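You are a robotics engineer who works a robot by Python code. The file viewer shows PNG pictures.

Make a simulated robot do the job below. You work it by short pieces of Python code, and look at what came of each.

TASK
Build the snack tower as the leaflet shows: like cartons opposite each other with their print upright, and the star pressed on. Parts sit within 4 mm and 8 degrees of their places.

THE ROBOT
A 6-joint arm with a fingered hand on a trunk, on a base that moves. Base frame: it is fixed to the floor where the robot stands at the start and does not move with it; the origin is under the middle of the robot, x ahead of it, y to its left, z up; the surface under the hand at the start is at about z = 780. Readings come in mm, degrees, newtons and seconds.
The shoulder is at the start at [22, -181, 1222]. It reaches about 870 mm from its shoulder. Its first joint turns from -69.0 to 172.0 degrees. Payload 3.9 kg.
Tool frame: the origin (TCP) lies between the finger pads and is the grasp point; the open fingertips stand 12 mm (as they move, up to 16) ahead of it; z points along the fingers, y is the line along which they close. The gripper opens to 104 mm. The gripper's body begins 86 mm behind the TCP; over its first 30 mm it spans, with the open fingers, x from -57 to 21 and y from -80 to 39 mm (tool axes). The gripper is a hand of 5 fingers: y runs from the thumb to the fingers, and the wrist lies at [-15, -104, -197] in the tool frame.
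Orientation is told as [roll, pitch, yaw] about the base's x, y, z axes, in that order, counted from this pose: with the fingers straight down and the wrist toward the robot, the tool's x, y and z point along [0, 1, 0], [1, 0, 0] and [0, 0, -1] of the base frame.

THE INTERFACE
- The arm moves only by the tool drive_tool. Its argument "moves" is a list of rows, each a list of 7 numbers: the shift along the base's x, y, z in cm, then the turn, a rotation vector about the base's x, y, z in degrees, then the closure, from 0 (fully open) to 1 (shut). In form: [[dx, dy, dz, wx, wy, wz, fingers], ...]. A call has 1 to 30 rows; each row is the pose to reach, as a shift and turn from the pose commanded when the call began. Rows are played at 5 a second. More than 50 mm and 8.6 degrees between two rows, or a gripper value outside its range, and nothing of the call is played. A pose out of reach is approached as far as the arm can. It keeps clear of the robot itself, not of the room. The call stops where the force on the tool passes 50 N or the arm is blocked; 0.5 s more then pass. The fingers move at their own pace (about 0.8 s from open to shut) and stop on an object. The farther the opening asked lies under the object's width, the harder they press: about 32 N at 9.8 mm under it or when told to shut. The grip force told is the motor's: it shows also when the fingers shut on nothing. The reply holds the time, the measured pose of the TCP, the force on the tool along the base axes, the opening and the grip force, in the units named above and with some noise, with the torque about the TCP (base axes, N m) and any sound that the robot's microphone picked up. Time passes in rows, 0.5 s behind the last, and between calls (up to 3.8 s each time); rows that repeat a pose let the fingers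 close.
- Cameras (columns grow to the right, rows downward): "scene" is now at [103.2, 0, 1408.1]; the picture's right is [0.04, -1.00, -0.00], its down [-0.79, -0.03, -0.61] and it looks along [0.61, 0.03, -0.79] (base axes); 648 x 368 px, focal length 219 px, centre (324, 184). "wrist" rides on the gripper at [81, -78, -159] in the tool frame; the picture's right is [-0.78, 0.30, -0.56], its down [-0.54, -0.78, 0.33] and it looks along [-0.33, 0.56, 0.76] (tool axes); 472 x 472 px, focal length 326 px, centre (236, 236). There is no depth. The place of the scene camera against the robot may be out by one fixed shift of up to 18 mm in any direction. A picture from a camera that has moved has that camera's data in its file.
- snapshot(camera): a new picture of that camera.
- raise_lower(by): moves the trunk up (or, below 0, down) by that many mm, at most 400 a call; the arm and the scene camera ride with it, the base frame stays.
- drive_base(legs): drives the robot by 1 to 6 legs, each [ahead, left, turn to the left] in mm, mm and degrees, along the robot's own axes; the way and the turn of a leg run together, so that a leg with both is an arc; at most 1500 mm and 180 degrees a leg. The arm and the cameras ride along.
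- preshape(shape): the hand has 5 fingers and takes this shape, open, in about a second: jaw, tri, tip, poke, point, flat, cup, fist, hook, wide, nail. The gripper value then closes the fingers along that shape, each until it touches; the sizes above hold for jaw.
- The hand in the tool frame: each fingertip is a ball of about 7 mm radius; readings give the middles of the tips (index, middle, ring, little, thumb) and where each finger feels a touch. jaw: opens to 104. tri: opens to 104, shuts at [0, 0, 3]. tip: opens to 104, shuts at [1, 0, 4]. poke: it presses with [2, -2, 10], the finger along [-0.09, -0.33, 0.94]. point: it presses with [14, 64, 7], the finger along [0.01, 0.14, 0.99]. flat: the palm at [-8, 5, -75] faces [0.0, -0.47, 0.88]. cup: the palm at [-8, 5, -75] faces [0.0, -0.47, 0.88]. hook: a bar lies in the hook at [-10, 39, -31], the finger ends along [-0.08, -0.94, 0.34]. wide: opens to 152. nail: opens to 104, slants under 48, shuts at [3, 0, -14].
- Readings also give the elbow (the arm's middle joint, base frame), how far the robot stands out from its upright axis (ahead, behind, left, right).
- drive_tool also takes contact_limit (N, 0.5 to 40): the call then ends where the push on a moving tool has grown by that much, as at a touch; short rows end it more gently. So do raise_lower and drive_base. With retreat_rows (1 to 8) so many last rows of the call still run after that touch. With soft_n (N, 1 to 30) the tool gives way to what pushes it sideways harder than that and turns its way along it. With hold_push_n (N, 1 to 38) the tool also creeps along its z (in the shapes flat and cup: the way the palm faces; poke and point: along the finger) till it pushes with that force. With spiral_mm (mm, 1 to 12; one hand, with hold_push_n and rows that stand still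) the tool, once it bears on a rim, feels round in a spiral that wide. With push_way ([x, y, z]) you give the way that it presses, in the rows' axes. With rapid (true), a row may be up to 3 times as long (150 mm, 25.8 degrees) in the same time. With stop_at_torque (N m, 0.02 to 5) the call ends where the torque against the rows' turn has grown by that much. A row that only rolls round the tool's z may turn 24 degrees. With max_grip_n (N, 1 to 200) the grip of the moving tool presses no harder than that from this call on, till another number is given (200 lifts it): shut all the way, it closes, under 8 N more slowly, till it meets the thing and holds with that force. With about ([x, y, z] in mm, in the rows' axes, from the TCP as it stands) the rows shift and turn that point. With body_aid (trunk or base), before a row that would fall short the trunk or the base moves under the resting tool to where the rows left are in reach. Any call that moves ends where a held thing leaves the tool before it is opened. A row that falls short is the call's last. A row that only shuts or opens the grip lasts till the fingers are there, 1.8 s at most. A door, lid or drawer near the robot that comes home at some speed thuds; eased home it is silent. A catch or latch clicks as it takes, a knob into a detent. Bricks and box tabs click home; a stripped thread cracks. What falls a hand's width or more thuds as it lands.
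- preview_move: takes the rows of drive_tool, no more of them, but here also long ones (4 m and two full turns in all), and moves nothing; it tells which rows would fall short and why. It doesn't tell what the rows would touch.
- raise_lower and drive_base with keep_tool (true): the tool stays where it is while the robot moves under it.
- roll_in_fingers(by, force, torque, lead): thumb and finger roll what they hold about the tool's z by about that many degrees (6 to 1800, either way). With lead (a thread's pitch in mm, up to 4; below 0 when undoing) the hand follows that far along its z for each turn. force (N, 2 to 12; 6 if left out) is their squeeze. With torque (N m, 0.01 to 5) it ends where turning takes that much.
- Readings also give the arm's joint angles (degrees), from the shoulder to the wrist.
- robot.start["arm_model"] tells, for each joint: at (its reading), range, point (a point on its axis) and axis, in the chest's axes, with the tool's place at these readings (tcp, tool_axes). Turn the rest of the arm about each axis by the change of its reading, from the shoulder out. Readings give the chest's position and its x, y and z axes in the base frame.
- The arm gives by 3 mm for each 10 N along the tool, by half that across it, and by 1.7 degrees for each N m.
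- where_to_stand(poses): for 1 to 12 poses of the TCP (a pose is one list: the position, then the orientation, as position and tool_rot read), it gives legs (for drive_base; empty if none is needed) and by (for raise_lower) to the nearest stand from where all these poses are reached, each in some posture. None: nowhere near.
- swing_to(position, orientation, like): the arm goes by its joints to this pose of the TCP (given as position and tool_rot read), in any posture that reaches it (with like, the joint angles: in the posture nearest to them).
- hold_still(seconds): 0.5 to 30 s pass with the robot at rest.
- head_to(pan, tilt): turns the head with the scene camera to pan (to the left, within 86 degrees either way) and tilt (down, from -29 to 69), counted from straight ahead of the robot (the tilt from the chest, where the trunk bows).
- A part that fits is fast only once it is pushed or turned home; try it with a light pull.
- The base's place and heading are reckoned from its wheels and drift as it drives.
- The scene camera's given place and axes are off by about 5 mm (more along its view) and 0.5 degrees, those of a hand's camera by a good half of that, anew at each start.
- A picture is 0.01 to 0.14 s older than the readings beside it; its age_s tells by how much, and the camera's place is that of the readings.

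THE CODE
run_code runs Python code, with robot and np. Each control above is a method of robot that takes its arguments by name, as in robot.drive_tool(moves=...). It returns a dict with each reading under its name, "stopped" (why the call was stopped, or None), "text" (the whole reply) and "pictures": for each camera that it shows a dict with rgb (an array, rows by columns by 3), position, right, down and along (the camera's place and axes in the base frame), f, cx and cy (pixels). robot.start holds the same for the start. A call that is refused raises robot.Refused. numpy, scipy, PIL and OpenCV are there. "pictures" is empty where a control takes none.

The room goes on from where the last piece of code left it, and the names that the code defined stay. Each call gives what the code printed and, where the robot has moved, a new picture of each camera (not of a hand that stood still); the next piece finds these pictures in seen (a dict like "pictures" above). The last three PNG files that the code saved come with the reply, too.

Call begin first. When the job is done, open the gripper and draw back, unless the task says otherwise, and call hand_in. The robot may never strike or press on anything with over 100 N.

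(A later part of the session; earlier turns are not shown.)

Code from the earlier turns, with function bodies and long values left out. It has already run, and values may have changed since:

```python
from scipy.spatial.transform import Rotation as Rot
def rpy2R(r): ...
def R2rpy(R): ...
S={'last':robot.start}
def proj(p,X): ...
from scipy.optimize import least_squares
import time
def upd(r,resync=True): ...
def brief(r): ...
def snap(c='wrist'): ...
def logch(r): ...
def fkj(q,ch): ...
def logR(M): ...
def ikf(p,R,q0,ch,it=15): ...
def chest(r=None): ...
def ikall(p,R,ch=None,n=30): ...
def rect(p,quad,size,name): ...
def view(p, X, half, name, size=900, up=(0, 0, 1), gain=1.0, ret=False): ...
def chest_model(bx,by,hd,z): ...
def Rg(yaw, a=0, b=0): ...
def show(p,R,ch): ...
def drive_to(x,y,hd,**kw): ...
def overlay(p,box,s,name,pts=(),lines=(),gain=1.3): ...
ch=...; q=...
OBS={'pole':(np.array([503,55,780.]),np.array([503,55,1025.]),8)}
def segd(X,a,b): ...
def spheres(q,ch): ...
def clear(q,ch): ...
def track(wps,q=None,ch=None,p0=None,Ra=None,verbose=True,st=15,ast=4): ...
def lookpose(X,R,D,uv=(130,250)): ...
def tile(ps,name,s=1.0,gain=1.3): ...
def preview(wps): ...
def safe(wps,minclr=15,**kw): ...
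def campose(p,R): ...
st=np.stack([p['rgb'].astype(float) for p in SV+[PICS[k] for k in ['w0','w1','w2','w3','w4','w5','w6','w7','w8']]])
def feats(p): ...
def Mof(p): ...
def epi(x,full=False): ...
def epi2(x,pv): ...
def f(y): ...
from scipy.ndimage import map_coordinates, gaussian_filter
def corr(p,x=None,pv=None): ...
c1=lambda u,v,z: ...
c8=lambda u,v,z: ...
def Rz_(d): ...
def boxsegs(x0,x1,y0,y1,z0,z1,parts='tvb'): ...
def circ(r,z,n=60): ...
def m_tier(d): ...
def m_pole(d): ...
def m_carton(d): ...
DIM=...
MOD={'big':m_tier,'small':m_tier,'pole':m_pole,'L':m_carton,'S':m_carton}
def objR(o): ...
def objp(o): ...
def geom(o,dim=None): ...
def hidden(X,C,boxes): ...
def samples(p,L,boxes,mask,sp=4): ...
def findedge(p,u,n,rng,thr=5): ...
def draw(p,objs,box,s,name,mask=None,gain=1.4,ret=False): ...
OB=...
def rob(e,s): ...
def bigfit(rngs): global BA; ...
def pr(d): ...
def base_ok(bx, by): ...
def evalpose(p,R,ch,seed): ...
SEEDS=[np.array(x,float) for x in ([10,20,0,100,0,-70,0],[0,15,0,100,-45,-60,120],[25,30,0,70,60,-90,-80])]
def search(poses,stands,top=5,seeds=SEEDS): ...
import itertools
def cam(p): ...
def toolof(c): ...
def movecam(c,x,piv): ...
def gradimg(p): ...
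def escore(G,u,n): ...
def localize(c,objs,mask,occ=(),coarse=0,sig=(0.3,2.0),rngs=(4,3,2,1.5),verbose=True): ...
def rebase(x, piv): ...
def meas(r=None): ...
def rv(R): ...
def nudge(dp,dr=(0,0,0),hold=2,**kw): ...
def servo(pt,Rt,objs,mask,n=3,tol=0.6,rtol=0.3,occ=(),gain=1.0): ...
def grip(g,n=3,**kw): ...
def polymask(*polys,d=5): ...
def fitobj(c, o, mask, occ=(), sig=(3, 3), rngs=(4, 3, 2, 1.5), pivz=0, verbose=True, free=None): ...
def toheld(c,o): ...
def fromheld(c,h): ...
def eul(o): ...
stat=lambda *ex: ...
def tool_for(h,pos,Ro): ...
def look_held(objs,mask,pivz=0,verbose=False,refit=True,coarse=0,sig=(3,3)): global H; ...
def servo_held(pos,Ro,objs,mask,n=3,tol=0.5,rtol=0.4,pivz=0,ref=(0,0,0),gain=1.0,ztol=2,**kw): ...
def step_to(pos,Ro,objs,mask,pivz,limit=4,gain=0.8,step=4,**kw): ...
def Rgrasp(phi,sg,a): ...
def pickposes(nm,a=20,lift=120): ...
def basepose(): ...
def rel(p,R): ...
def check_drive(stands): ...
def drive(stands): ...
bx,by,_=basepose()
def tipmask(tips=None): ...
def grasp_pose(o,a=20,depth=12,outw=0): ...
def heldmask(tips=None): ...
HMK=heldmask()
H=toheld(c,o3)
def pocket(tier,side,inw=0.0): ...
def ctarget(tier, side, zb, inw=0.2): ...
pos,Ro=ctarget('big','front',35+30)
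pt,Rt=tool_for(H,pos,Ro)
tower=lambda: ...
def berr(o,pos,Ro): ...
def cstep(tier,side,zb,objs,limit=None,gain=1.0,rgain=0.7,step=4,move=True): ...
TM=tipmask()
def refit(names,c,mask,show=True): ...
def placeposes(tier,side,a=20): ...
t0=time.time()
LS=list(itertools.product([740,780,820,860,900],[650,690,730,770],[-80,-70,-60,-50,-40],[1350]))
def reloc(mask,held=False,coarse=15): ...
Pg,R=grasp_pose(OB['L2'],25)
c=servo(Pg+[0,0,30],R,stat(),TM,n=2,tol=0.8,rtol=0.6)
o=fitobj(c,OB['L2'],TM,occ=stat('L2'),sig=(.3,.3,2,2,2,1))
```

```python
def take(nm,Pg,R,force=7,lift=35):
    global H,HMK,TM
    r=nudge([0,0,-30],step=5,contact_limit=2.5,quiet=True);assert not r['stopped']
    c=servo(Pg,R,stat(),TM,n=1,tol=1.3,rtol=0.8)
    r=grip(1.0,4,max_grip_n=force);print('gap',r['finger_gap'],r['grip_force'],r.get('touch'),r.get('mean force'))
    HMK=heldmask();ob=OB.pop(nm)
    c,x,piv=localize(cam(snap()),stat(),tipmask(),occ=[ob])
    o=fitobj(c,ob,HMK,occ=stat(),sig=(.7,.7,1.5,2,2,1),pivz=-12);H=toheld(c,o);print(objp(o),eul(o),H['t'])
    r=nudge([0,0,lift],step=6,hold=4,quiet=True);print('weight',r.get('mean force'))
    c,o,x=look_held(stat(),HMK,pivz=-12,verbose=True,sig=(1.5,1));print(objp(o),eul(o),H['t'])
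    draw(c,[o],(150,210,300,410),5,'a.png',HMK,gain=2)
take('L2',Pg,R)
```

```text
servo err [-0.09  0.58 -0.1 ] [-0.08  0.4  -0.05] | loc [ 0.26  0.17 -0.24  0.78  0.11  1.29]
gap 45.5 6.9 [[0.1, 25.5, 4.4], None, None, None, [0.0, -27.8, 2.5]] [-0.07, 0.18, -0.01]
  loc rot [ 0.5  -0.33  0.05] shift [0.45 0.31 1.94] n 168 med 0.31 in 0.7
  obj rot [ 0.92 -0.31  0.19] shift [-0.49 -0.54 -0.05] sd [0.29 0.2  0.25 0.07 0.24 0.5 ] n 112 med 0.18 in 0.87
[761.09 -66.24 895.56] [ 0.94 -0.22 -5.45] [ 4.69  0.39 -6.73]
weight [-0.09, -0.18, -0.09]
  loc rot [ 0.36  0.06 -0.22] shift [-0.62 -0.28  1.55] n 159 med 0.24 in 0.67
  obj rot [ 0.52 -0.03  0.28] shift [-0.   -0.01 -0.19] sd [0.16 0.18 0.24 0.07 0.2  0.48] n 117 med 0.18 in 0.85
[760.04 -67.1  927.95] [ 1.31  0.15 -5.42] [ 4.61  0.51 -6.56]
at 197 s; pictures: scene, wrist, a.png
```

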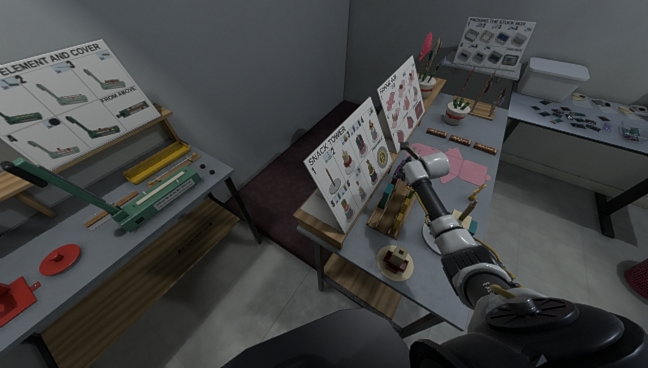

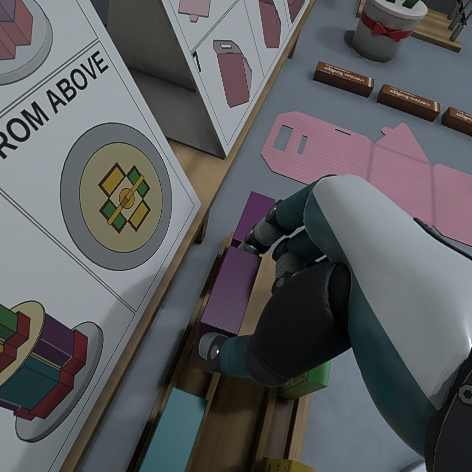

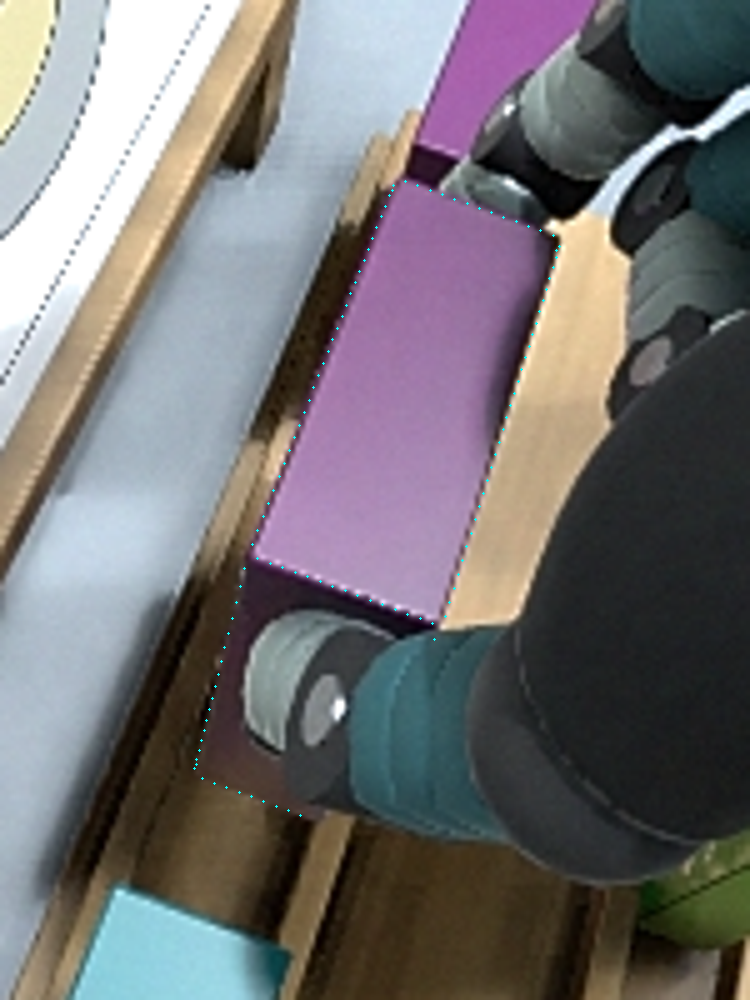

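```python
def geom(o,dim=None):
    L,B=MOD[o['m']](dict((DIM if dim is None else dim)[o['m']],**o.get('dim',{})));R=objR(o);t=objp(o)
    return L@R.T+t,[(R,t,b) for b in B]
for n in OB:
    if n[0] in 'LS': OB[n]['dim']={'vis':0.7}
safe([(np.r_[S['p'][:2]+[-10,0],1040],S['R']),([700,130,1050],S['R'])],step=22)
pos,Ro=ctarget('big','left',65);pt,Rt=tool_for(H,pos,Ro)
bx,by,h=basepose()
st=(790,735,-66)
print(check_drive([(bx,by,-66),st]))
q=np.array(S['last']['joint angles']);ch=chest_model(*st,1350);p0,Ra=fkj(q,ch)[:2];print(p0,R2rpy(Ra))
track([([560,200,1030],Rg(-150,25)),(pt+[5,60,45],Rt),(pt+[0,8,0],Rt),(pt-[0,0,63],Rt)],q=q,ch=ch,p0=p0,Ra=Ra);
```

```text
trk [ 748.  -66. 1040.] [ 18.  44.  88.  28. -65.  60.] err 0.0 margin 50.4 sv 78.2 clr 112 pole
  trk [ 700.  130. 1050.] [-18.  47. 135.  21. -81.  88.] err 94.6 margin 8.7 sv 8.1 clr 112 pole
would fall short: row 2 (row 2: the arm can't take that pose from this posture; short by 91.0 mm and 0.0 degrees; the last pose is in reach with the trunk moved by -400.0 mm; with body_aid the robot looks for a place from which the rows are in reach)
fingertips at the last pose, as now bent (base frame): [[700.0, 101.0, 1047.0], [669.0, 136.0, 1100.0], [651.0, 140.0, 1098.0], [638.0, 143.0, 1099.0], [706.0, 163.0, 1048.0]]
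Traceback (most recent call last):
  File "code67", line 7, in <module>
    safe([(np.r_[S['p'][:2]+[-10,0],1040],S['R']),([700,130,1050],S['R'])],step=22)
    ~~~~^^^^^^^^^^^^^^^^^^^^^^^^^^^^^^^^^^^^^^^^^^^^^^^^^^^^^^^^^^^^^^^^^^^^^^^^^^^
  File "code24", line 11, in safe
    track(wps); print(t); raise RuntimeError('path not ok')
                          ^^^^^^^^^^^^^^^^^^^^^^^^^^^^^^^^^
RuntimeError: path not ok
at 197 s; pictures: scene, wrist
```

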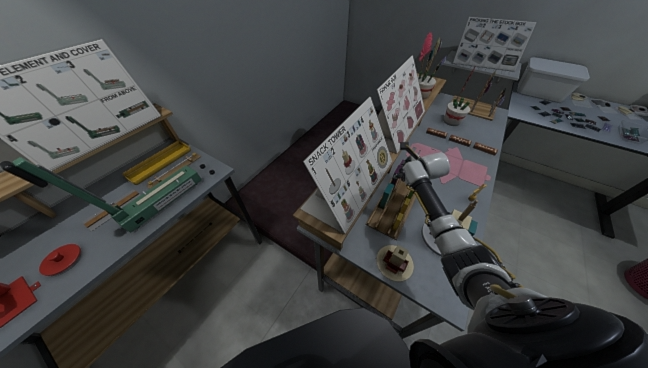

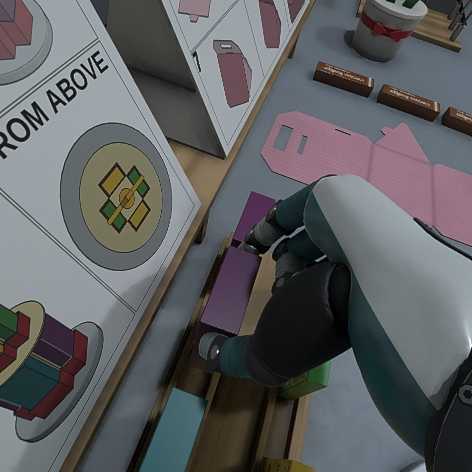

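```python
safe([(np.r_[S['p'][:2]+[-10,0],1040],S['R']),([755,80,1050],S['R'])],step=22)
def drive(stands,xmax=800):
    q=np.array(S['last']['joint angles']);cur=np.array(basepose(),float);z=S['last']['chest position'][2];cl=(999,'');ok=True;T=[]
    for st in stands:
        for t in np.linspace(0,1,20):
            s=cur+(np.array(st)-cur)*t;ch=chest_model(*s,z);cl=min(cl,clear(q,ch));ok&=base_ok(s[0],s[1]);T.append(fkj(q,ch)[0])
        cur=np.array(st,float)
    T=np.array(T);dp=np.linalg.norm(T[:,:2]-OBS['pole'][0][:2],axis=1).min()
    print('drive clr',round(cl[0]),cl[1],'base ok',ok,'tcp x max',T[:,0].max().round(),'min dist pole',dp.round(),'z',T[0,2].round())
    assert ok and cl[0]>20 and T[:,0].max()<xmax and (dp>100 or T[0,2]>1135)
    legs=[];cur=np.array(basepose(),float)
    for st in stands:
        d=Rz_(-cur[2])@[st[0]-cur[0],st[1]-cur[1],0];dh=st[2]-cur[2]
        if np.hypot(d[0],d[1])>8: legs.append([float(d[0]),float(d[1]),0]);assert abs(dh)<3
        elif abs(dh)>0.5: legs.append([0,0,float(dh)]);cur[2]=st[2]
        cur[:2]=st[:2]
    r=upd(robot.drive_base(legs=legs));brief(r);print('base',basepose());assert not r['stopped'];return r
drive([(790,735,basepose()[2]),(790,735,-66)],xmax=840)
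c=reloc(HMK,True)
pos,Ro=ctarget('big','left',65);pt,Rt=tool_for(H,pos,Ro)
W=[([560,185,1030],Rg(-150,25)),(pt+[5,60,45],Rt),(pt+[0,8,0],Rt),(pt-[0,0,63],Rt)];track(W);print(preview(W))
```

```text
stop: None | p [757.6, 78.6, 1050.5] rot [25.8, -0.4, -95.2] F [0.5, -0.3, -1.0] M [0.06, 0.0, 0.0] gap 45.5 grip 7.3 q [-8.9, 53.2, 0.0, 123.0, 20.1, -71.5, 88.9]
drive clr 131 leaf base ok True tcp x max 837.0 min dist pole 137.0 z 1054.0
stop: None | p [599.0, 157.8, 1050.2] rot [25.7, -0.4, -117.2] F [-1.0, 0.1, -0.7] M [0.0, 0.01, -0.02] gap 45.2 grip 6.4 q [-8.8, 53.1, 0.0, 123.0, 20.1, -71.6, 88.8]
base [788.4, 733.5, -65.6]
  loc rot [ 0.01 -0.04 -0.05] shift [ 3.57 -0.1   0.87] n 486 med 0.16 in 0.93
  loc rot [-0.01 -0.04 -0.  ] shift [-0.01  0.05  0.81] n 489 med 0.17 in 0.93
  trk [ 560.  185. 1030.] [ -3.  33. 121.  -5. -95. 100.] err 0.0 margin 19.6 sv 36.3 clr 154 pole
  trk [ 527.  156. 1004.] [  14.   19.   96.  -28. -108.  117.] err 0.0 margin 7.3 sv 36.3 clr 136 pole
  trk [522. 104. 959.] [ 21.  18.  78. -28. -96. 121.] err 0.0 margin 7.3 sv 36.3 clr 72 pole
  trk [522.  96. 896.] [ 21.  16.  65. -30. -86. 127.] err 0.0 margin 7.3 sv 36.3 clr 60 pole
every row is in reach
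fingertips at the last pose, as now bent (base frame): [[493.0, 99.0, 893.0], [530.0, 129.0, 945.0], [536.0, 146.0, 943.0], [539.0, 159.0, 944.0], [555.0, 91.0, 892.0]]
at 203 s; pictures: scene, wrist
```

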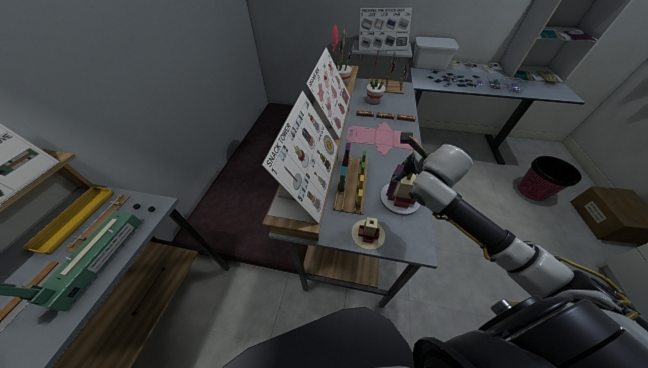

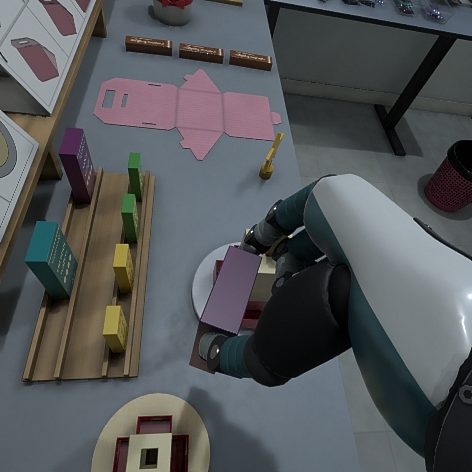

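```python
safe(W[:2]+[(pt+[0,10,0],Rt)],step=20)
c,o,x=look_held(stat(),HMK,pivz=-12,verbose=True,sig=(1.5,1));print(objp(o),eul(o),H['t'],pos)
b=fitobj(c,OB['big'],HMK,occ=[o]+stat('big'),sig=(.1,.1,3,2,2,.5));print(objp(b)-objp(OB['big']),eul(b)[2]-OB['big']['yaw'])
draw(c,stat()+[o],(50,150,350,450),3.5,'a.png',HMK,gain=1.7);
```

```text
stop: None | p [523.3, 108.1, 959.7] rot [25.3, -1.1, 171.6] F [-0.5, -0.1, -0.5] M [0.02, 0.02, 0.05] gap 45.1 grip 6.9 q [20.1, 17.9, 0.0, 79.6, -28.3, -97.5, 120.7]
  loc rot [-0.05  0.28  0.23] shift [ 0.93 -0.81  1.73] n 466 med 0.26 in 0.8
  obj rot [ 0.2  -0.06 -0.19] shift [ 0.12 -0.19  0.54] sd [0.15 0.13 0.2  0.19 0.06 0.44] n 119 med 0.06 in 0.93
[524.22 104.29 968.43] [ -0.01   0.39 -98.34] [ 5.04  0.39 -6.96] [521.31  95.23 966.5 ]
  obj rot [ 0.07 -0.11  0.1 ] shift [ 0.17 -0.07  0.17] sd [0.06 0.05 0.09 0.08 0.11 0.29] n 369 med 0.18 in 0.85
[ 0.17 -0.07  0.17] 0.09955444596044316
at 208 s; pictures: scene, wrist, a.png
```

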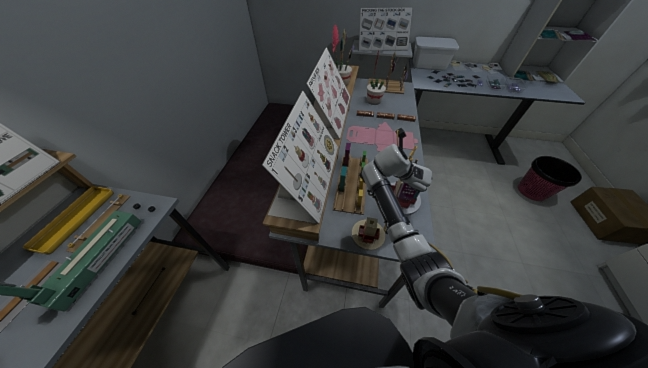

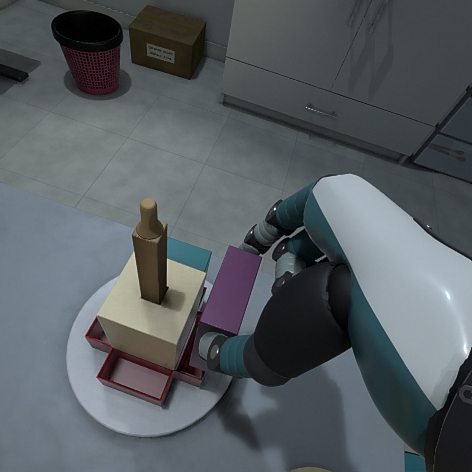

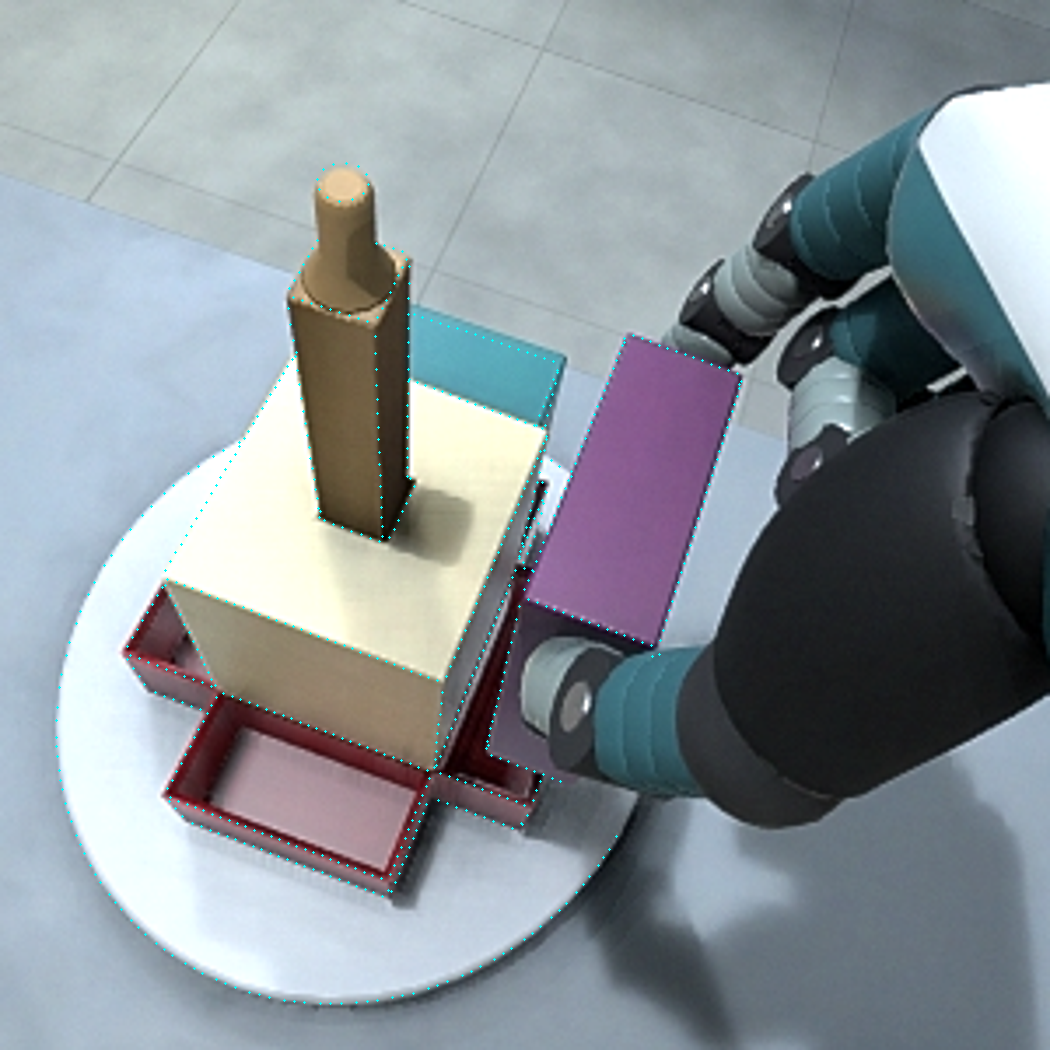

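```python
def cstep(tier,side,zb,objs,limit=None,gain=1.0,rgain=0.7,step=4,move=True,refit=True,off=(0,0)):
    c,o,x=look_held(objs,HMK,pivz=-12,sig=(1.0,0.7),refit=refit);pos,Ro=ctarget(tier,side,zb);pos=pos+Ro@[off[0],off[1],0];e,er=berr(o,pos,Ro)
    print('  bottom err (in,along,z)',e,'rot',er,end=' ')
    if not move: print();return c,o,e,er
    p,R=toolof(c);h=DIM[o['m']]['h'];B=objp(o)-objR(o)@[0,0,h]
    dr=Ro@er*rgain;Rm=Rot.from_rotvec(np.radians(dr)).as_matrix();d=Ro@(e*[gain,gain,1])-(Rm@(B-p)-(B-p))
    assert np.linalg.norm(d[:2])<12
    kw={} if limit is None else dict(contact_limit=limit)
    r=nudge(d,dr,step=step,quiet=True,hold=3,**kw);print('->',r['stopped'],'F',r.get('mean force',r['contact_force']))
    return r
def approach(tier,side):
    rim=DIM[tier]['ph']
    for zb,g in ((rim+20,0.75),(rim+11,0.8),(rim+5,0.7)):
        r=cstep(tier,side,zb,stat(),limit=2.5,gain=g);assert not r['stopped']
    for i in range(4):
        c,o,e,er=cstep(tier,side,rim+4,stat(),move=False)
        if np.abs(e[:2]).max()<0.7 or i==3:break
        r=cstep(tier,side,rim+4,stat(),limit=2.5,gain=0.7)
    draw(c,stat()+[o],(130,290,260,410),7,'a.png',HMK,gain=1.7)
approach('big','left')
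```

```text
bottom err (in,along,z) [ 10.09  -1.59 -12.25] rot [ 0.01 -0.4   0.17] -> None F [0.01, -0.14, -0.22]
  bottom err (in,along,z) [ 1.79 -0.6  -7.77] rot [-0.04 -0.38  0.53] -> None F [0.37, 0.23, -0.49]
  bottom err (in,along,z) [-1.43  2.   -5.52] rot [ 0.24  0.54 -0.3 ] -> None F [0.0, -0.19, -0.46]
  bottom err (in,along,z) [ 1.17 -0.55 -1.14] rot [-0.1  -0.21 -0.02] 
  bottom err (in,along,z) [ 1.07 -0.59 -1.29] rot [-0.09 -0.16  0.01] -> None F [-0.18, -0.13, -0.6]
  bottom err (in,along,z) [ 1.43  0.14 -0.46] rot [-0.04 -0.54  0.11] 
  bottom err (in,along,z) [ 1.48  0.12 -0.51] rot [-0.03 -0.57  0.12] -> None F [0.01, 0.44, -0.28]
  bottom err (in,along,z) [-2.53  0.56 -0.18] rot [ 0.31  1.58 -0.08] 
  bottom err (in,along,z) [-4.38  0.59 -0.17] rot [ 0.32  2.6  -0.12] -> None F [0.03, -0.2, -0.23]
  bottom err (in,along,z) [-2.88  0.51 -0.24] rot [ 0.16  1.34 -0.07]
at 215 s; pictures: scene, wrist, a.png
```

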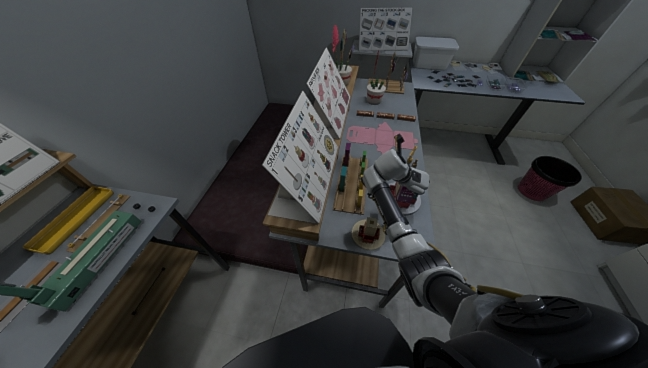

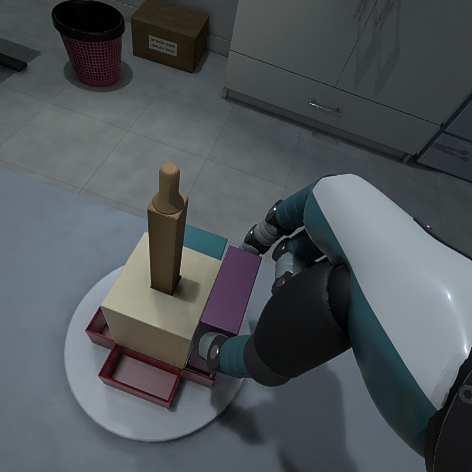

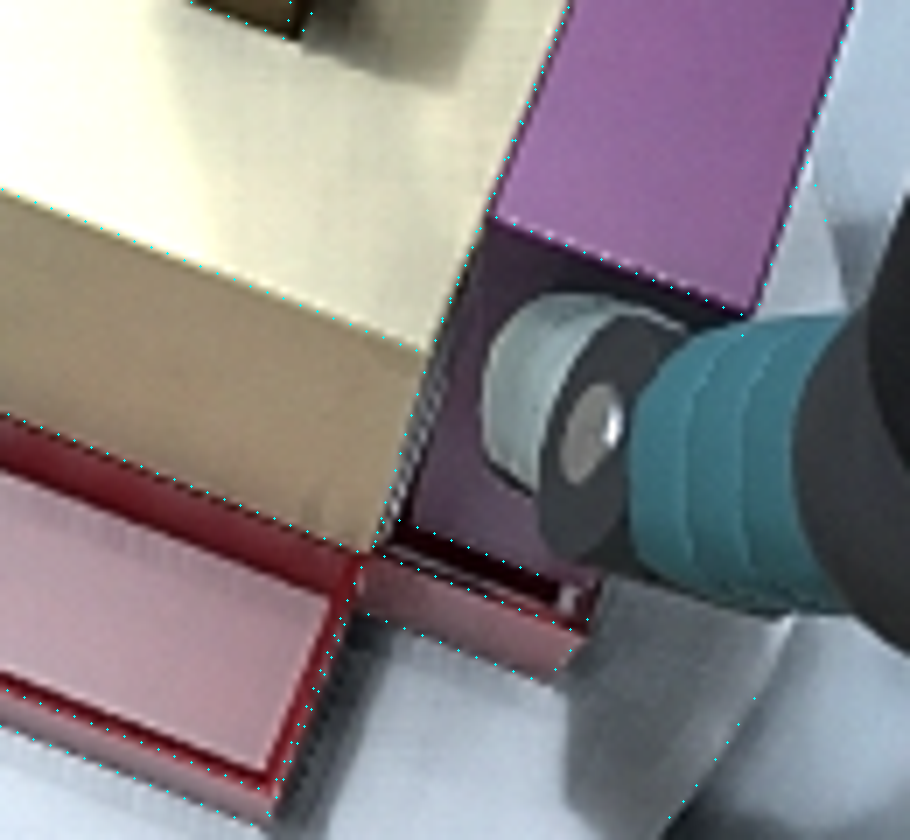

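```python
Rt_=Rot.from_rotvec(np.radians([-0.05,0.28,0.23])).as_matrix()@rpy2R([25.3,-1.1,171.6])
H=dict(m='L',t=np.array([5.04,.39,-6.96]),R=Rt_.T@Rot.from_euler('xyz',[-0.01,0.39,-98.34],degrees=True).as_matrix())
c,o,e,er=cstep('big','left',39,stat(),move=False,refit=False)
draw(c,stat()+[o],(130,230,280,410),6,'a.png',HMK,gain=1.7);
```

```text
bottom err (in,along,z) [1.89 0.21 0.69] rot [-0.19 -1.27 -0.03]
at 215 s; pictures: a.png
```

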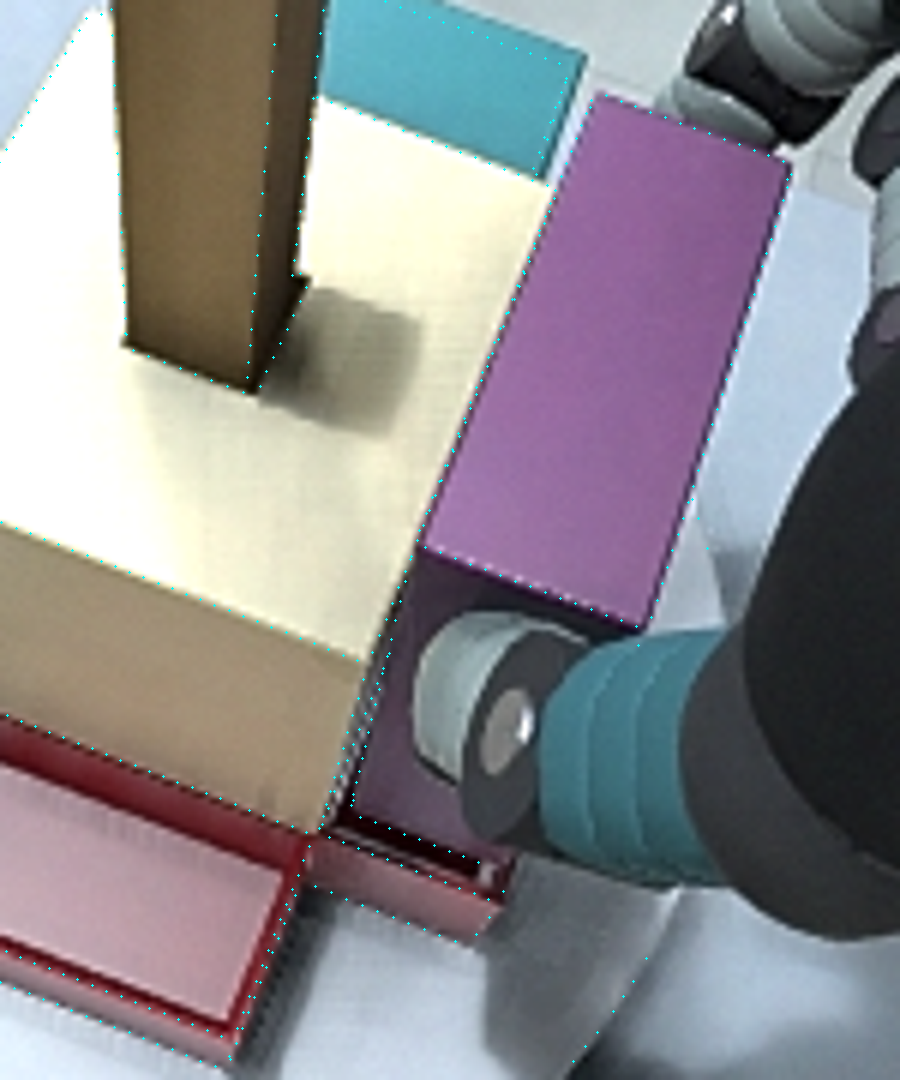

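```python
def center(tier,side,n=4):
    rim=DIM[tier]['ph']
    for i in range(n+1):
        c,o,e,er=cstep(tier,side,rim+4,stat(),move=False,refit=False)
        if (np.abs(e[:2]).max()<0.7 and np.abs(er).max()<0.8) or i==n:break
        r=cstep(tier,side,rim+4,stat(),limit=2.5,gain=0.7,refit=False)
    return c,o,e
def approach(tier,side):
    rim=DIM[tier]['ph']
    for zb,g in ((rim+20,0.75),(rim+11,0.8),(rim+5,0.7)):
        r=cstep(tier,side,zb,stat(),limit=2.5,gain=g,refit=False);assert not r['stopped']
    c,o,e=center(tier,side)
    draw(c,stat()+[o],(130,230,280,410),6,'a.png',HMK,gain=1.7);return e
def insert(tier,side):
    rim=DIM[tier]['ph']
    r=cstep(tier,side,rim-6,stat(),limit=2,gain=0.4,rgain=0.3,step=2,refit=False)
    if not r['stopped']: r=cstep(tier,side,9,stat(),limit=2.2,gain=0.4,rgain=0.3,step=3,refit=False)
    if not r['stopped']: r=cstep(tier,side,-3,stat(),limit=2.2,gain=0.4,rgain=0.3,step=1.2,refit=False)
    c,o,e,er=cstep(tier,side,1.5,stat(),move=False,refit=False);print('top',objp(o),'rel',o['z']-OB[tier]['z'])
    print('F',robot.hold_still(seconds=0.6)['mean force'])
    draw(c,stat()+[o],(100,200,300,410),5,'a.png',HMK,gain=1.7);return o
c,o,e=center('big','left')
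if np.abs(e[:2]).max()<0.9: o=insert('big','left')
```

```text
bottom err (in,along,z) [1.88 0.22 0.49] rot [-0.2  -1.27 -0.03] 
  bottom err (in,along,z) [1.88 0.22 0.49] rot [-0.2  -1.26 -0.03] -> None F [0.24, 0.09, -0.49]
  bottom err (in,along,z) [ 1.18 -1.54 -0.63] rot [-0.44 -0.36 -0.1 ] 
  bottom err (in,along,z) [ 1.19 -1.54 -0.65] rot [-0.44 -0.36 -0.1 ] -> None F [-0.15, 0.22, 0.02]
  bottom err (in,along,z) [-0.31  0.16 -0.12] rot [-0.04 -0.33 -0.27] 
  bottom err (in,along,z) [ -0.3    0.15 -10.14] rot [-0.03 -0.33 -0.26] -> None F [-0.13, -0.05, -0.54]
  bottom err (in,along,z) [ -0.55   0.43 -19.67] rot [-0.03 -0.34 -0.16] -> None F [0.11, 0.43, -0.27]
  bottom err (in,along,z) [  0.18   0.04 -12.59] rot [-0.14  0.09  0.35] !! t: 223.2
position: [521.3, 98.6, 895.6]
tool_rot: [25.8, -1.1, 171.5]
contact_force: [-0.2, -0.7, 0.3]
moment: [0.04, -0.01, 0.07]
finger_gap: 45.1
grip_force: 6.0
shape: tip
fingertips: [[0.1, 28.8, 4.3], [-8.4, -2.2, -58.6], [-24.3, -5.2, -65.5], [-36.6, -5.5, -71.4], [-0.2, -33.2, 2.9]]
touch: [[-0.2, 25.2, 4.5], -, -, -, [0.1, -26.4, 3.5]]
joint angles: [20.3, 16.3, 0.0, 67.3, -29.9, -86.8, 127.1]
elbow: [597.5, 486.0, 1059.8]
joints allow a turn about the tool's z of: [60.0, -280.0]
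trunk travel left (down, up): [-452.0, 5.0]
robot x, y, heading: [788.3, 733.5, -65.6]
stands out: [501.0, 300.0, 285.0, 547.0]
chest position: [770.4, 760.9, 1347.7]
chest axes: [[0.4131, -0.9107, -0.001], [0.9107, 0.4131, 0.003], [-0.0023, -0.0021, 1.0]]
head pan, tilt: [-20.1, 49.9]
stopped in row 8: the force on the tool changed by as much as was asked; the commanded pose now lies on the row's line, as far along as the tool got
-> stopped in row 8: the force on the tool changed by as much as was asked; the commanded pose now lies on the row's line, as far along as the tool got F [-0.2, -0.7, 0.3]
  bottom err (in,along,z) [ 0.04  0.09 -2.42] rot [-0.13  0.12  0.4 ] 
top [521.03  95.52 905.42] rel 108.4240408456393
F [-0.27, -0.31, 0.52]
at 224 s; pictures: scene, wrist, a.png
```

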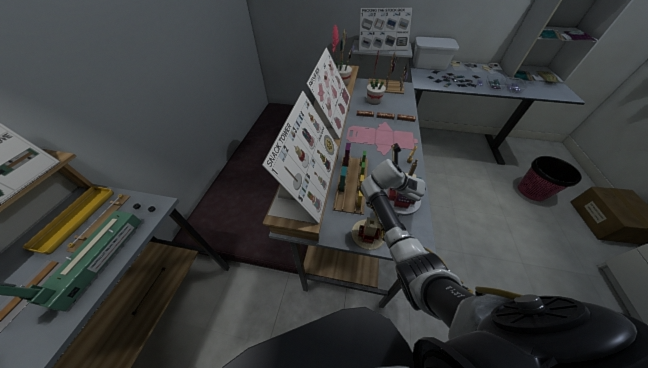

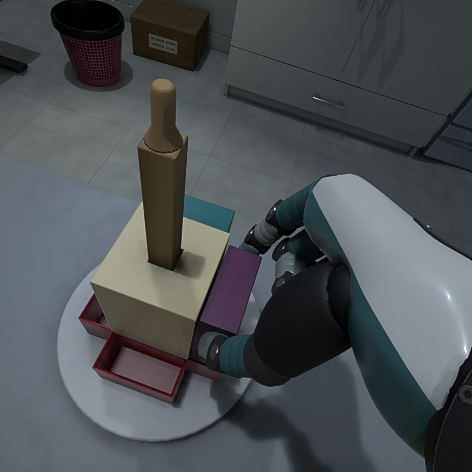

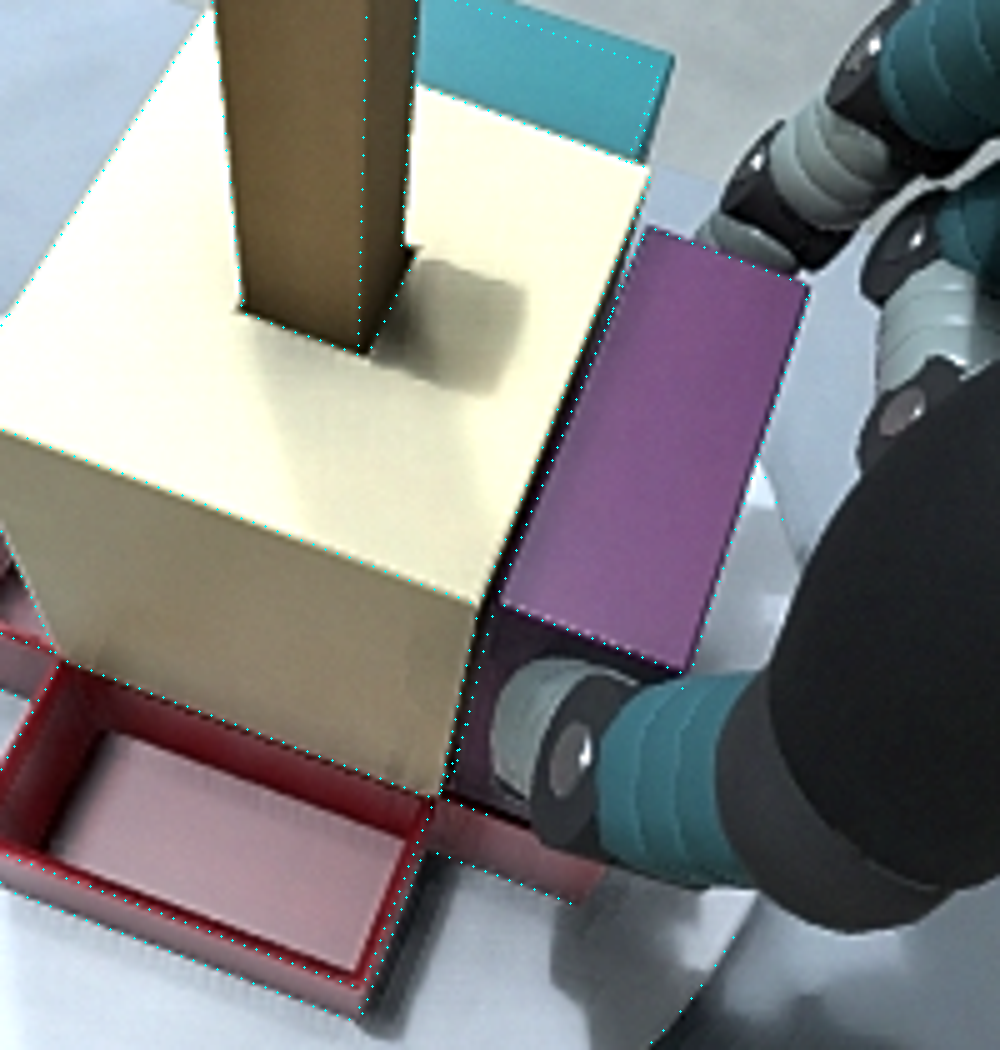

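```python
def release(tier,side,name,o,g=0.44,back=(40,70),a=35):
    global TM
    r=grip(g,4);print('gap',r['finger_gap']);TM=tipmask()
    P,phi=pocket(tier,side);out=Rz_(phi)@[1,0,0]
    OB[name]=dict(m=o['m'],x=P[0],y=P[1],z=o['z'],yaw=phi+180)
    safe([(S['p']+[0,0,25]+3*out,S['R']),(S['p']+[0,0,back[1]]+back[0]*out,Rgrasp(phi,1,a))],step=12)
    c,x,piv=localize(cam(snap()),stat(name),TM,occ=[OB[name]]);refit([tier,name],c,TM);return c
c=release('big','left','cL',o);refit(['cF'],c,TM)
draw(c,stat(),(50,200,300,472),4,'a.png',TM,gain=1.7);
```

```text
gap 60.4
stop: None | p [526.1, 139.3, 966.9] rot [34.9, 0.0, 171.9] F [-0.5, 0.5, -0.6] M [-0.01, -0.01, 0.01] gap 60.4 grip 0.1 q [9.8, 17.2, 0.0, 92.0, -32.0, -94.6, 127.7]
  loc rot [-0.22  0.33  0.07] shift [-0.28 -1.84  0.44] n 440 med 0.2 in 0.86
big [515.74  54.87 797.23] [-0.   -0.12 -8.14] moved [0.22 0.02 0.23]
cL [520.2   95.   904.03] [  0.41   0.02 -98.36] moved [-1.14 -0.42 -1.4 ]
cF [474.27  60.51 905.55] [-0.28  0.41 -6.37] moved [-1.74  0.9   1.7 ]
at 228 s; pictures: scene, wrist, a.png
```

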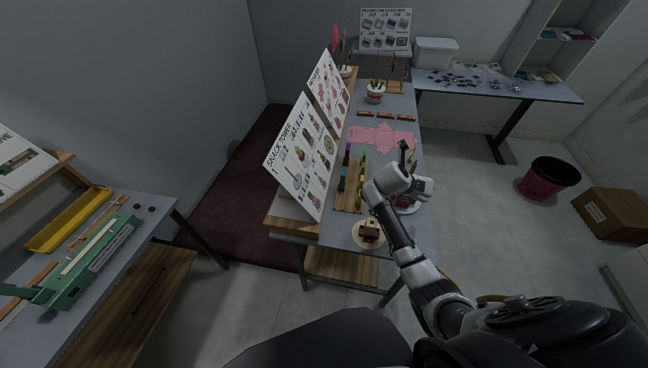

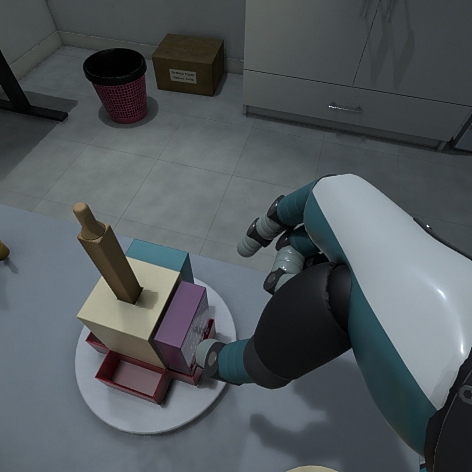

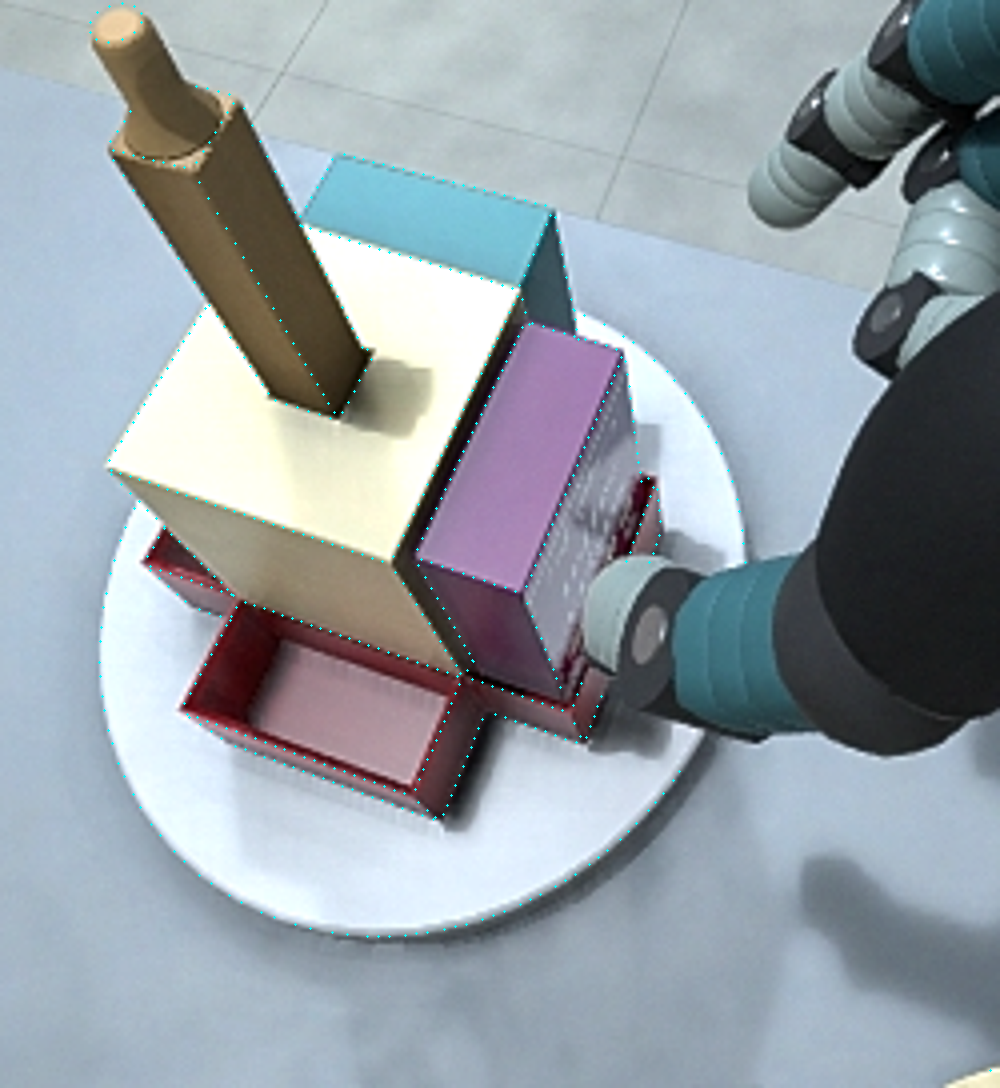

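```python
t0=time.time()
LS=list(itertools.product([540,620,700,780],[660,690],[-60,-50,-40,-30,-20],[1350]))
FS=list(itertools.product([-60,0,60],[60,130,200,270,340,410],[-10,0,10,20,30,45],[1350]))
a=25
print('pickL3');search(pickposes('L3',a),LS,top=3,seeds=SEEDS[:1]);search(pickposes('L3',a),FS,top=2,seeds=SEEDS[1:2])
print('pickL1');search(pickposes('L1',a),LS,top=2,seeds=SEEDS[:1]);search(pickposes('L1',a),FS,top=3,seeds=SEEDS[1:2])
print('right');search(placeposes('big','right',a),FS,top=3,seeds=SEEDS[:1])
print('back');search(placeposes('big','back',a),FS,top=3,seeds=SEEDS[2:]);search(placeposes('big','back',18),FS,top=3,seeds=SEEDS[2:])
ch=chest_model(0,0,0,1350)
for p,y in [([560,-270,1140],-50),([600,-300,1140],-40),([600,-300,1140],-10),([600,-300,1140],30)]: print(p,y,evalpose(p,Rg(y,25),ch,SEEDS[0]))
print(time.time()-t0)
```

```text
pickL3
19.6 (620, 660, -30, 1350) [[26, 37, 45, 22, -36, 55], [19, 49, 72, 28, -56, 65]]
17.2 (540, 660, -20, 1350) [[23, 41, 42, 19, -35, 66], [13, 55, 70, 28, -55, 76]]
16.5 (700, 660, -40, 1350) [[31, 34, 42, 27, -36, 40], [26, 43, 69, 29, -58, 52]]
19.8 (0, 130, 45, 1350) [[19, 40, 45, -7, -73, 134], [11, 53, 72, 8, -95, 133]]
17.0 (60, 130, 30, 1350) [[25, 24, 53, -22, -78, 128], [25, 30, 75, -16, -98, 118]]
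pickL1
42.1 (620, 690, -40, 1350) [[13, 21, 77, 2, -51, 66], [16, 29, 96, 9, -73, 67]]
41.7 (540, 690, -30, 1350) [[13, 24, 74, -2, -52, 77], [15, 33, 94, 7, -73, 76]]
20.3 (60, 340, 30, 1350) [[27, 29, 45, -19, -71, 127], [26, 36, 70, -11, -93, 118]]
14.5 (60, 410, 30, 1350) [[27, 35, 40, -14, -64, 124], [21, 45, 67, -2, -87, 118]]
13.2 (60, 270, 30, 1350) [[30, 22, 46, -25, -75, 129], [30, 27, 69, -20, -96, 118]]
right
42.3 (60, 410, -10, 1350) [[13, 27, 85, 53, -62, 0], [14, 35, 100, 55, -72, 14]]
41.0 (-60, 270, 10, 1350) [[8, 28, 88, 38, -54, 23], [10, 36, 103, 41, -66, 35]]
40.6 (0, 340, 0, 1350) [[9, 28, 88, 45, -58, 12], [11, 36, 103, 48, -69, 25]]
back
22.4 (60, 200, 30, 1350) [[9, 45, 78, 88, -90, -52], [5, 61, 93, 104, -87, -39]]
22.1 (60, 130, 30, 1350) [[13, 36, 82, 79, -92, -45], [13, 48, 97, 91, -93, -30]]
20.8 (0, 60, 45, 1350) [[9, 47, 75, 89, -80, -44], [5, 62, 90, 103, -77, -31]]
28.8 (60, 130, 30, 1350) [[8, 38, 90, 77, -86, -45], [8, 51, 104, 89, -86, -30]]
21.5 (0, 200, 30, 1350) [[20, 41, 67, 79, -91, -60], [18, 52, 84, 91, -94, -45]]
21.2 (-60, 60, 45, 1350) [[21, 43, 62, 80, -82, -53], [17, 55, 80, 90, -85, -37]]
[560, -270, 1140] -50 (np.float64(15.642367737592807), array([ 32.22,   3.43,   0.  , 108.09, -10.73, -98.57,  52.14]))
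[600, -300, 1140] -40 (np.float64(22.591251691508873), array([ 36.63,  12.77,   0.  ,  98.89,   5.45, -92.41,  47.34]))
[600, -300, 1140] -10 (np.float64(24.990489181532666), array([ 39.66,  24.  ,   0.  ,  92.89,  37.28, -90.01,  24.84]))
[600, -300, 1140] 30 (np.float64(13.796514175952623), array([  58.05,   24.67,    0.  ,   61.1 ,   57.27, -101.2 ,  -19.06]))
4.04444432258606
at 228 s; pictures: none, as the robot has not moved
```

```python
def drive(stands,xmax=800,over=1135):
    q=np.array(S['last']['joint angles']);cur=np.array(basepose(),float);z=S['last']['chest position'][2];cl=(999,'');ok=True;T=[]
    for st in stands:
        for t in np.linspace(0,1,20):
            s=cur+(np.array(st)-cur)*t;ch=chest_model(*s,z);cl=min(cl,clear(q,ch));ok&=base_ok(s[0],s[1]);T.append(fkj(q,ch)[0])
        cur=np.array(st,float)
    T=np.array(T);dp=np.linalg.norm(T[:,:2]-OBS['pole'][0][:2],axis=1).min();xm=T[T[:,1]<420,0].max() if (T[:,1]<420).any() else 0
    print('drive clr',round(cl[0]),cl[1],'base ok',ok,'tcp x max',round(xm),'min dist pole',dp.round(),'z',T[0,2].round())
    assert ok and cl[0]>20 and xm<xmax and (dp>100 or T[0,2]>over)
    legs=[];cur=np.array(basepose(),float)
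    for st in stands:
        d=Rz_(-cur[2])@[st[0]-cur[0],st[1]-cur[1],0];dh=st[2]-cur[2]
        if np.hypot(d[0],d[1])>8: legs.append([float(d[0]),float(d[1]),0]);assert abs(dh)<3
        elif abs(dh)>0.5: legs.append([0,0,float(dh)]);cur[2]=st[2]
        cur[:2]=st[:2]
    r=upd(robot.drive_base(legs=legs));brief(r);print('base',basepose());assert not r['stopped'];return r
safe([([555,175,1020],Rg(-155,30)),([575,130,1075],Rg(-125,22))])
h=basepose()[2]
drive([(620,668,h),(620,668,-31)],xmax=830,over=1065)
c=reloc(TM)
def hover(nm,a,depth=12,outw=0,pre=(-20,0,120)):
    Pg,R=grasp_pose(OB[nm],a,depth,outw)
    safe([(Pg+pre,R),(Pg+[0,0,33],R)],step=20)
    c=servo(Pg+[0,0,30],R,stat(),TM,n=2,tol=0.9,rtol=0.7)
    o=fitobj(c,OB[nm],TM,occ=stat(nm),sig=(.3,.3,2,2,2,1));print(objp(o)-objp(OB[nm]),eul(o))
    draw(c,stat(),(100,150,400,472),3,'a.png',TM);return Pg,R
def fitobj(c,o,mask,occ=(),sig=(3,3),rngs=(4,3,2,1.5),pivz=0,verbose=True,free=None):
    c['sm']=gaussian_filter(c['rgb'].astype(np.float32),(0.5,0.5,0))
    R=objR(o);t=objp(o);piv=t+R@[0,0,pivz];sg=np.array([sig[0]]*3+[sig[1]]*3,float) if len(sig)==2 else np.array(sig,float)
    def mk(x):
        Rm=Rot.from_rotvec(np.radians(x[:3])).as_matrix();q=piv+Rm@(t-piv)+x[3:]
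        return dict(m=o['m'],x=q[0],y=q[1],z=q[2],yaw=0,R0=Rm@R,dim=o.get('dim',{}))
    x=np.zeros(6);ob=sum([geom(a)[1] for a in occ],[]);L0=MOD[o['m']](dict(DIM[o['m']],**o.get('dim',{})))[0]
    for rng in rngs:
        L,B=geom(mk(x));I,T,u,n=samples(c,L,B+ob,mask,sp=2.5);m,ok,w=findedge(c,u,n,rng)
        X=(L0[I,0]+(L0[I,1]-L0[I,0])*T[:,None])[ok];m=m[ok];n=n[ok];w=w[ok]
        def e(x):
            a=mk(x);return ((proj(c,X@a['R0'].T+objp(a))-m)*n).sum(1)*w
        s=least_squares(lambda x:np.r_[0.4*rob(e(x),0.12*rng+0.1),x/sg],x);x=s.x
    if verbose: print('  obj rot',x[:3].round(2),'shift',x[3:].round(2),'sd',np.sqrt(np.diag(np.linalg.inv(s.jac.T@s.jac))).round(2),'n',len(X),'med',round(float(np.median(np.abs(e(x)))),2),'in',round(float((np.abs(e(x))<.5).mean()),2))
    return mk(x)
Pg,R=hover('L3',20)
```

```text
stop: None | p [575.1, 130.1, 1074.4] rot [22.0, -0.5, -124.5] F [-0.1, -0.6, -0.5] M [0.01, 0.02, 0.01] gap 60.4 grip 0.2 q [2.1, 48.9, 0.0, 118.7, 19.1, -83.9, 84.4]
drive clr 111 pole base ok True tcp x max 795 min dist pole 14.0 z 1080.0
stop: None | p [796.6, 54.3, 1074.5] rot [22.0, -0.4, -89.1] F [-0.4, 0.1, 0.4] M [0.02, 0.04, -0.01] gap 60.4 grip 0.1 q [2.1, 49.0, 0.0, 118.6, 19.2, -84.0, 84.6]
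base [614.7, 670.8, -30.0]
  loc rot [ 0.05 -0.14 -0.46] shift [-5.02 -1.42  1.41] n 169 med 0.24 in 0.81
  loc rot [ 0.05 -0.14  0.  ] shift [0.   0.03 1.4 ] n 168 med 0.24 in 0.81
stop: None | p [754.4, -140.1, 920.0] rot [19.9, -0.2, -94.9] F [-0.7, -0.3, -0.5] M [-0.01, 0.0, 0.0] gap 60.4 grip 0.0 q [26.8, 38.1, 0.0, 52.8, 16.6, -47.4, 56.7]
  servo err [-0.6  -3.89 -3.75] [ 0.15  0.19 -0.18] | loc [-0.17 -0.1   0.19  0.22  1.67  2.67]
  servo err [-0.03  0.36 -0.67] [-0.02  0.22  0.29] | loc [-0.17 -0.24  0.06  0.86  1.04  0.76]
  obj rot [ 0.01  0.02 -0.09] shift [-0.09 -0.37 -0.78] sd [0.28 0.2  0.25 0.13 0.3  0.67] n 94 med 0.12 in 0.78
[-0.09 -0.37 -0.78] [ 0.01  0.03 -5.15]
at 240 s; pictures: scene, wrist, a.png
```

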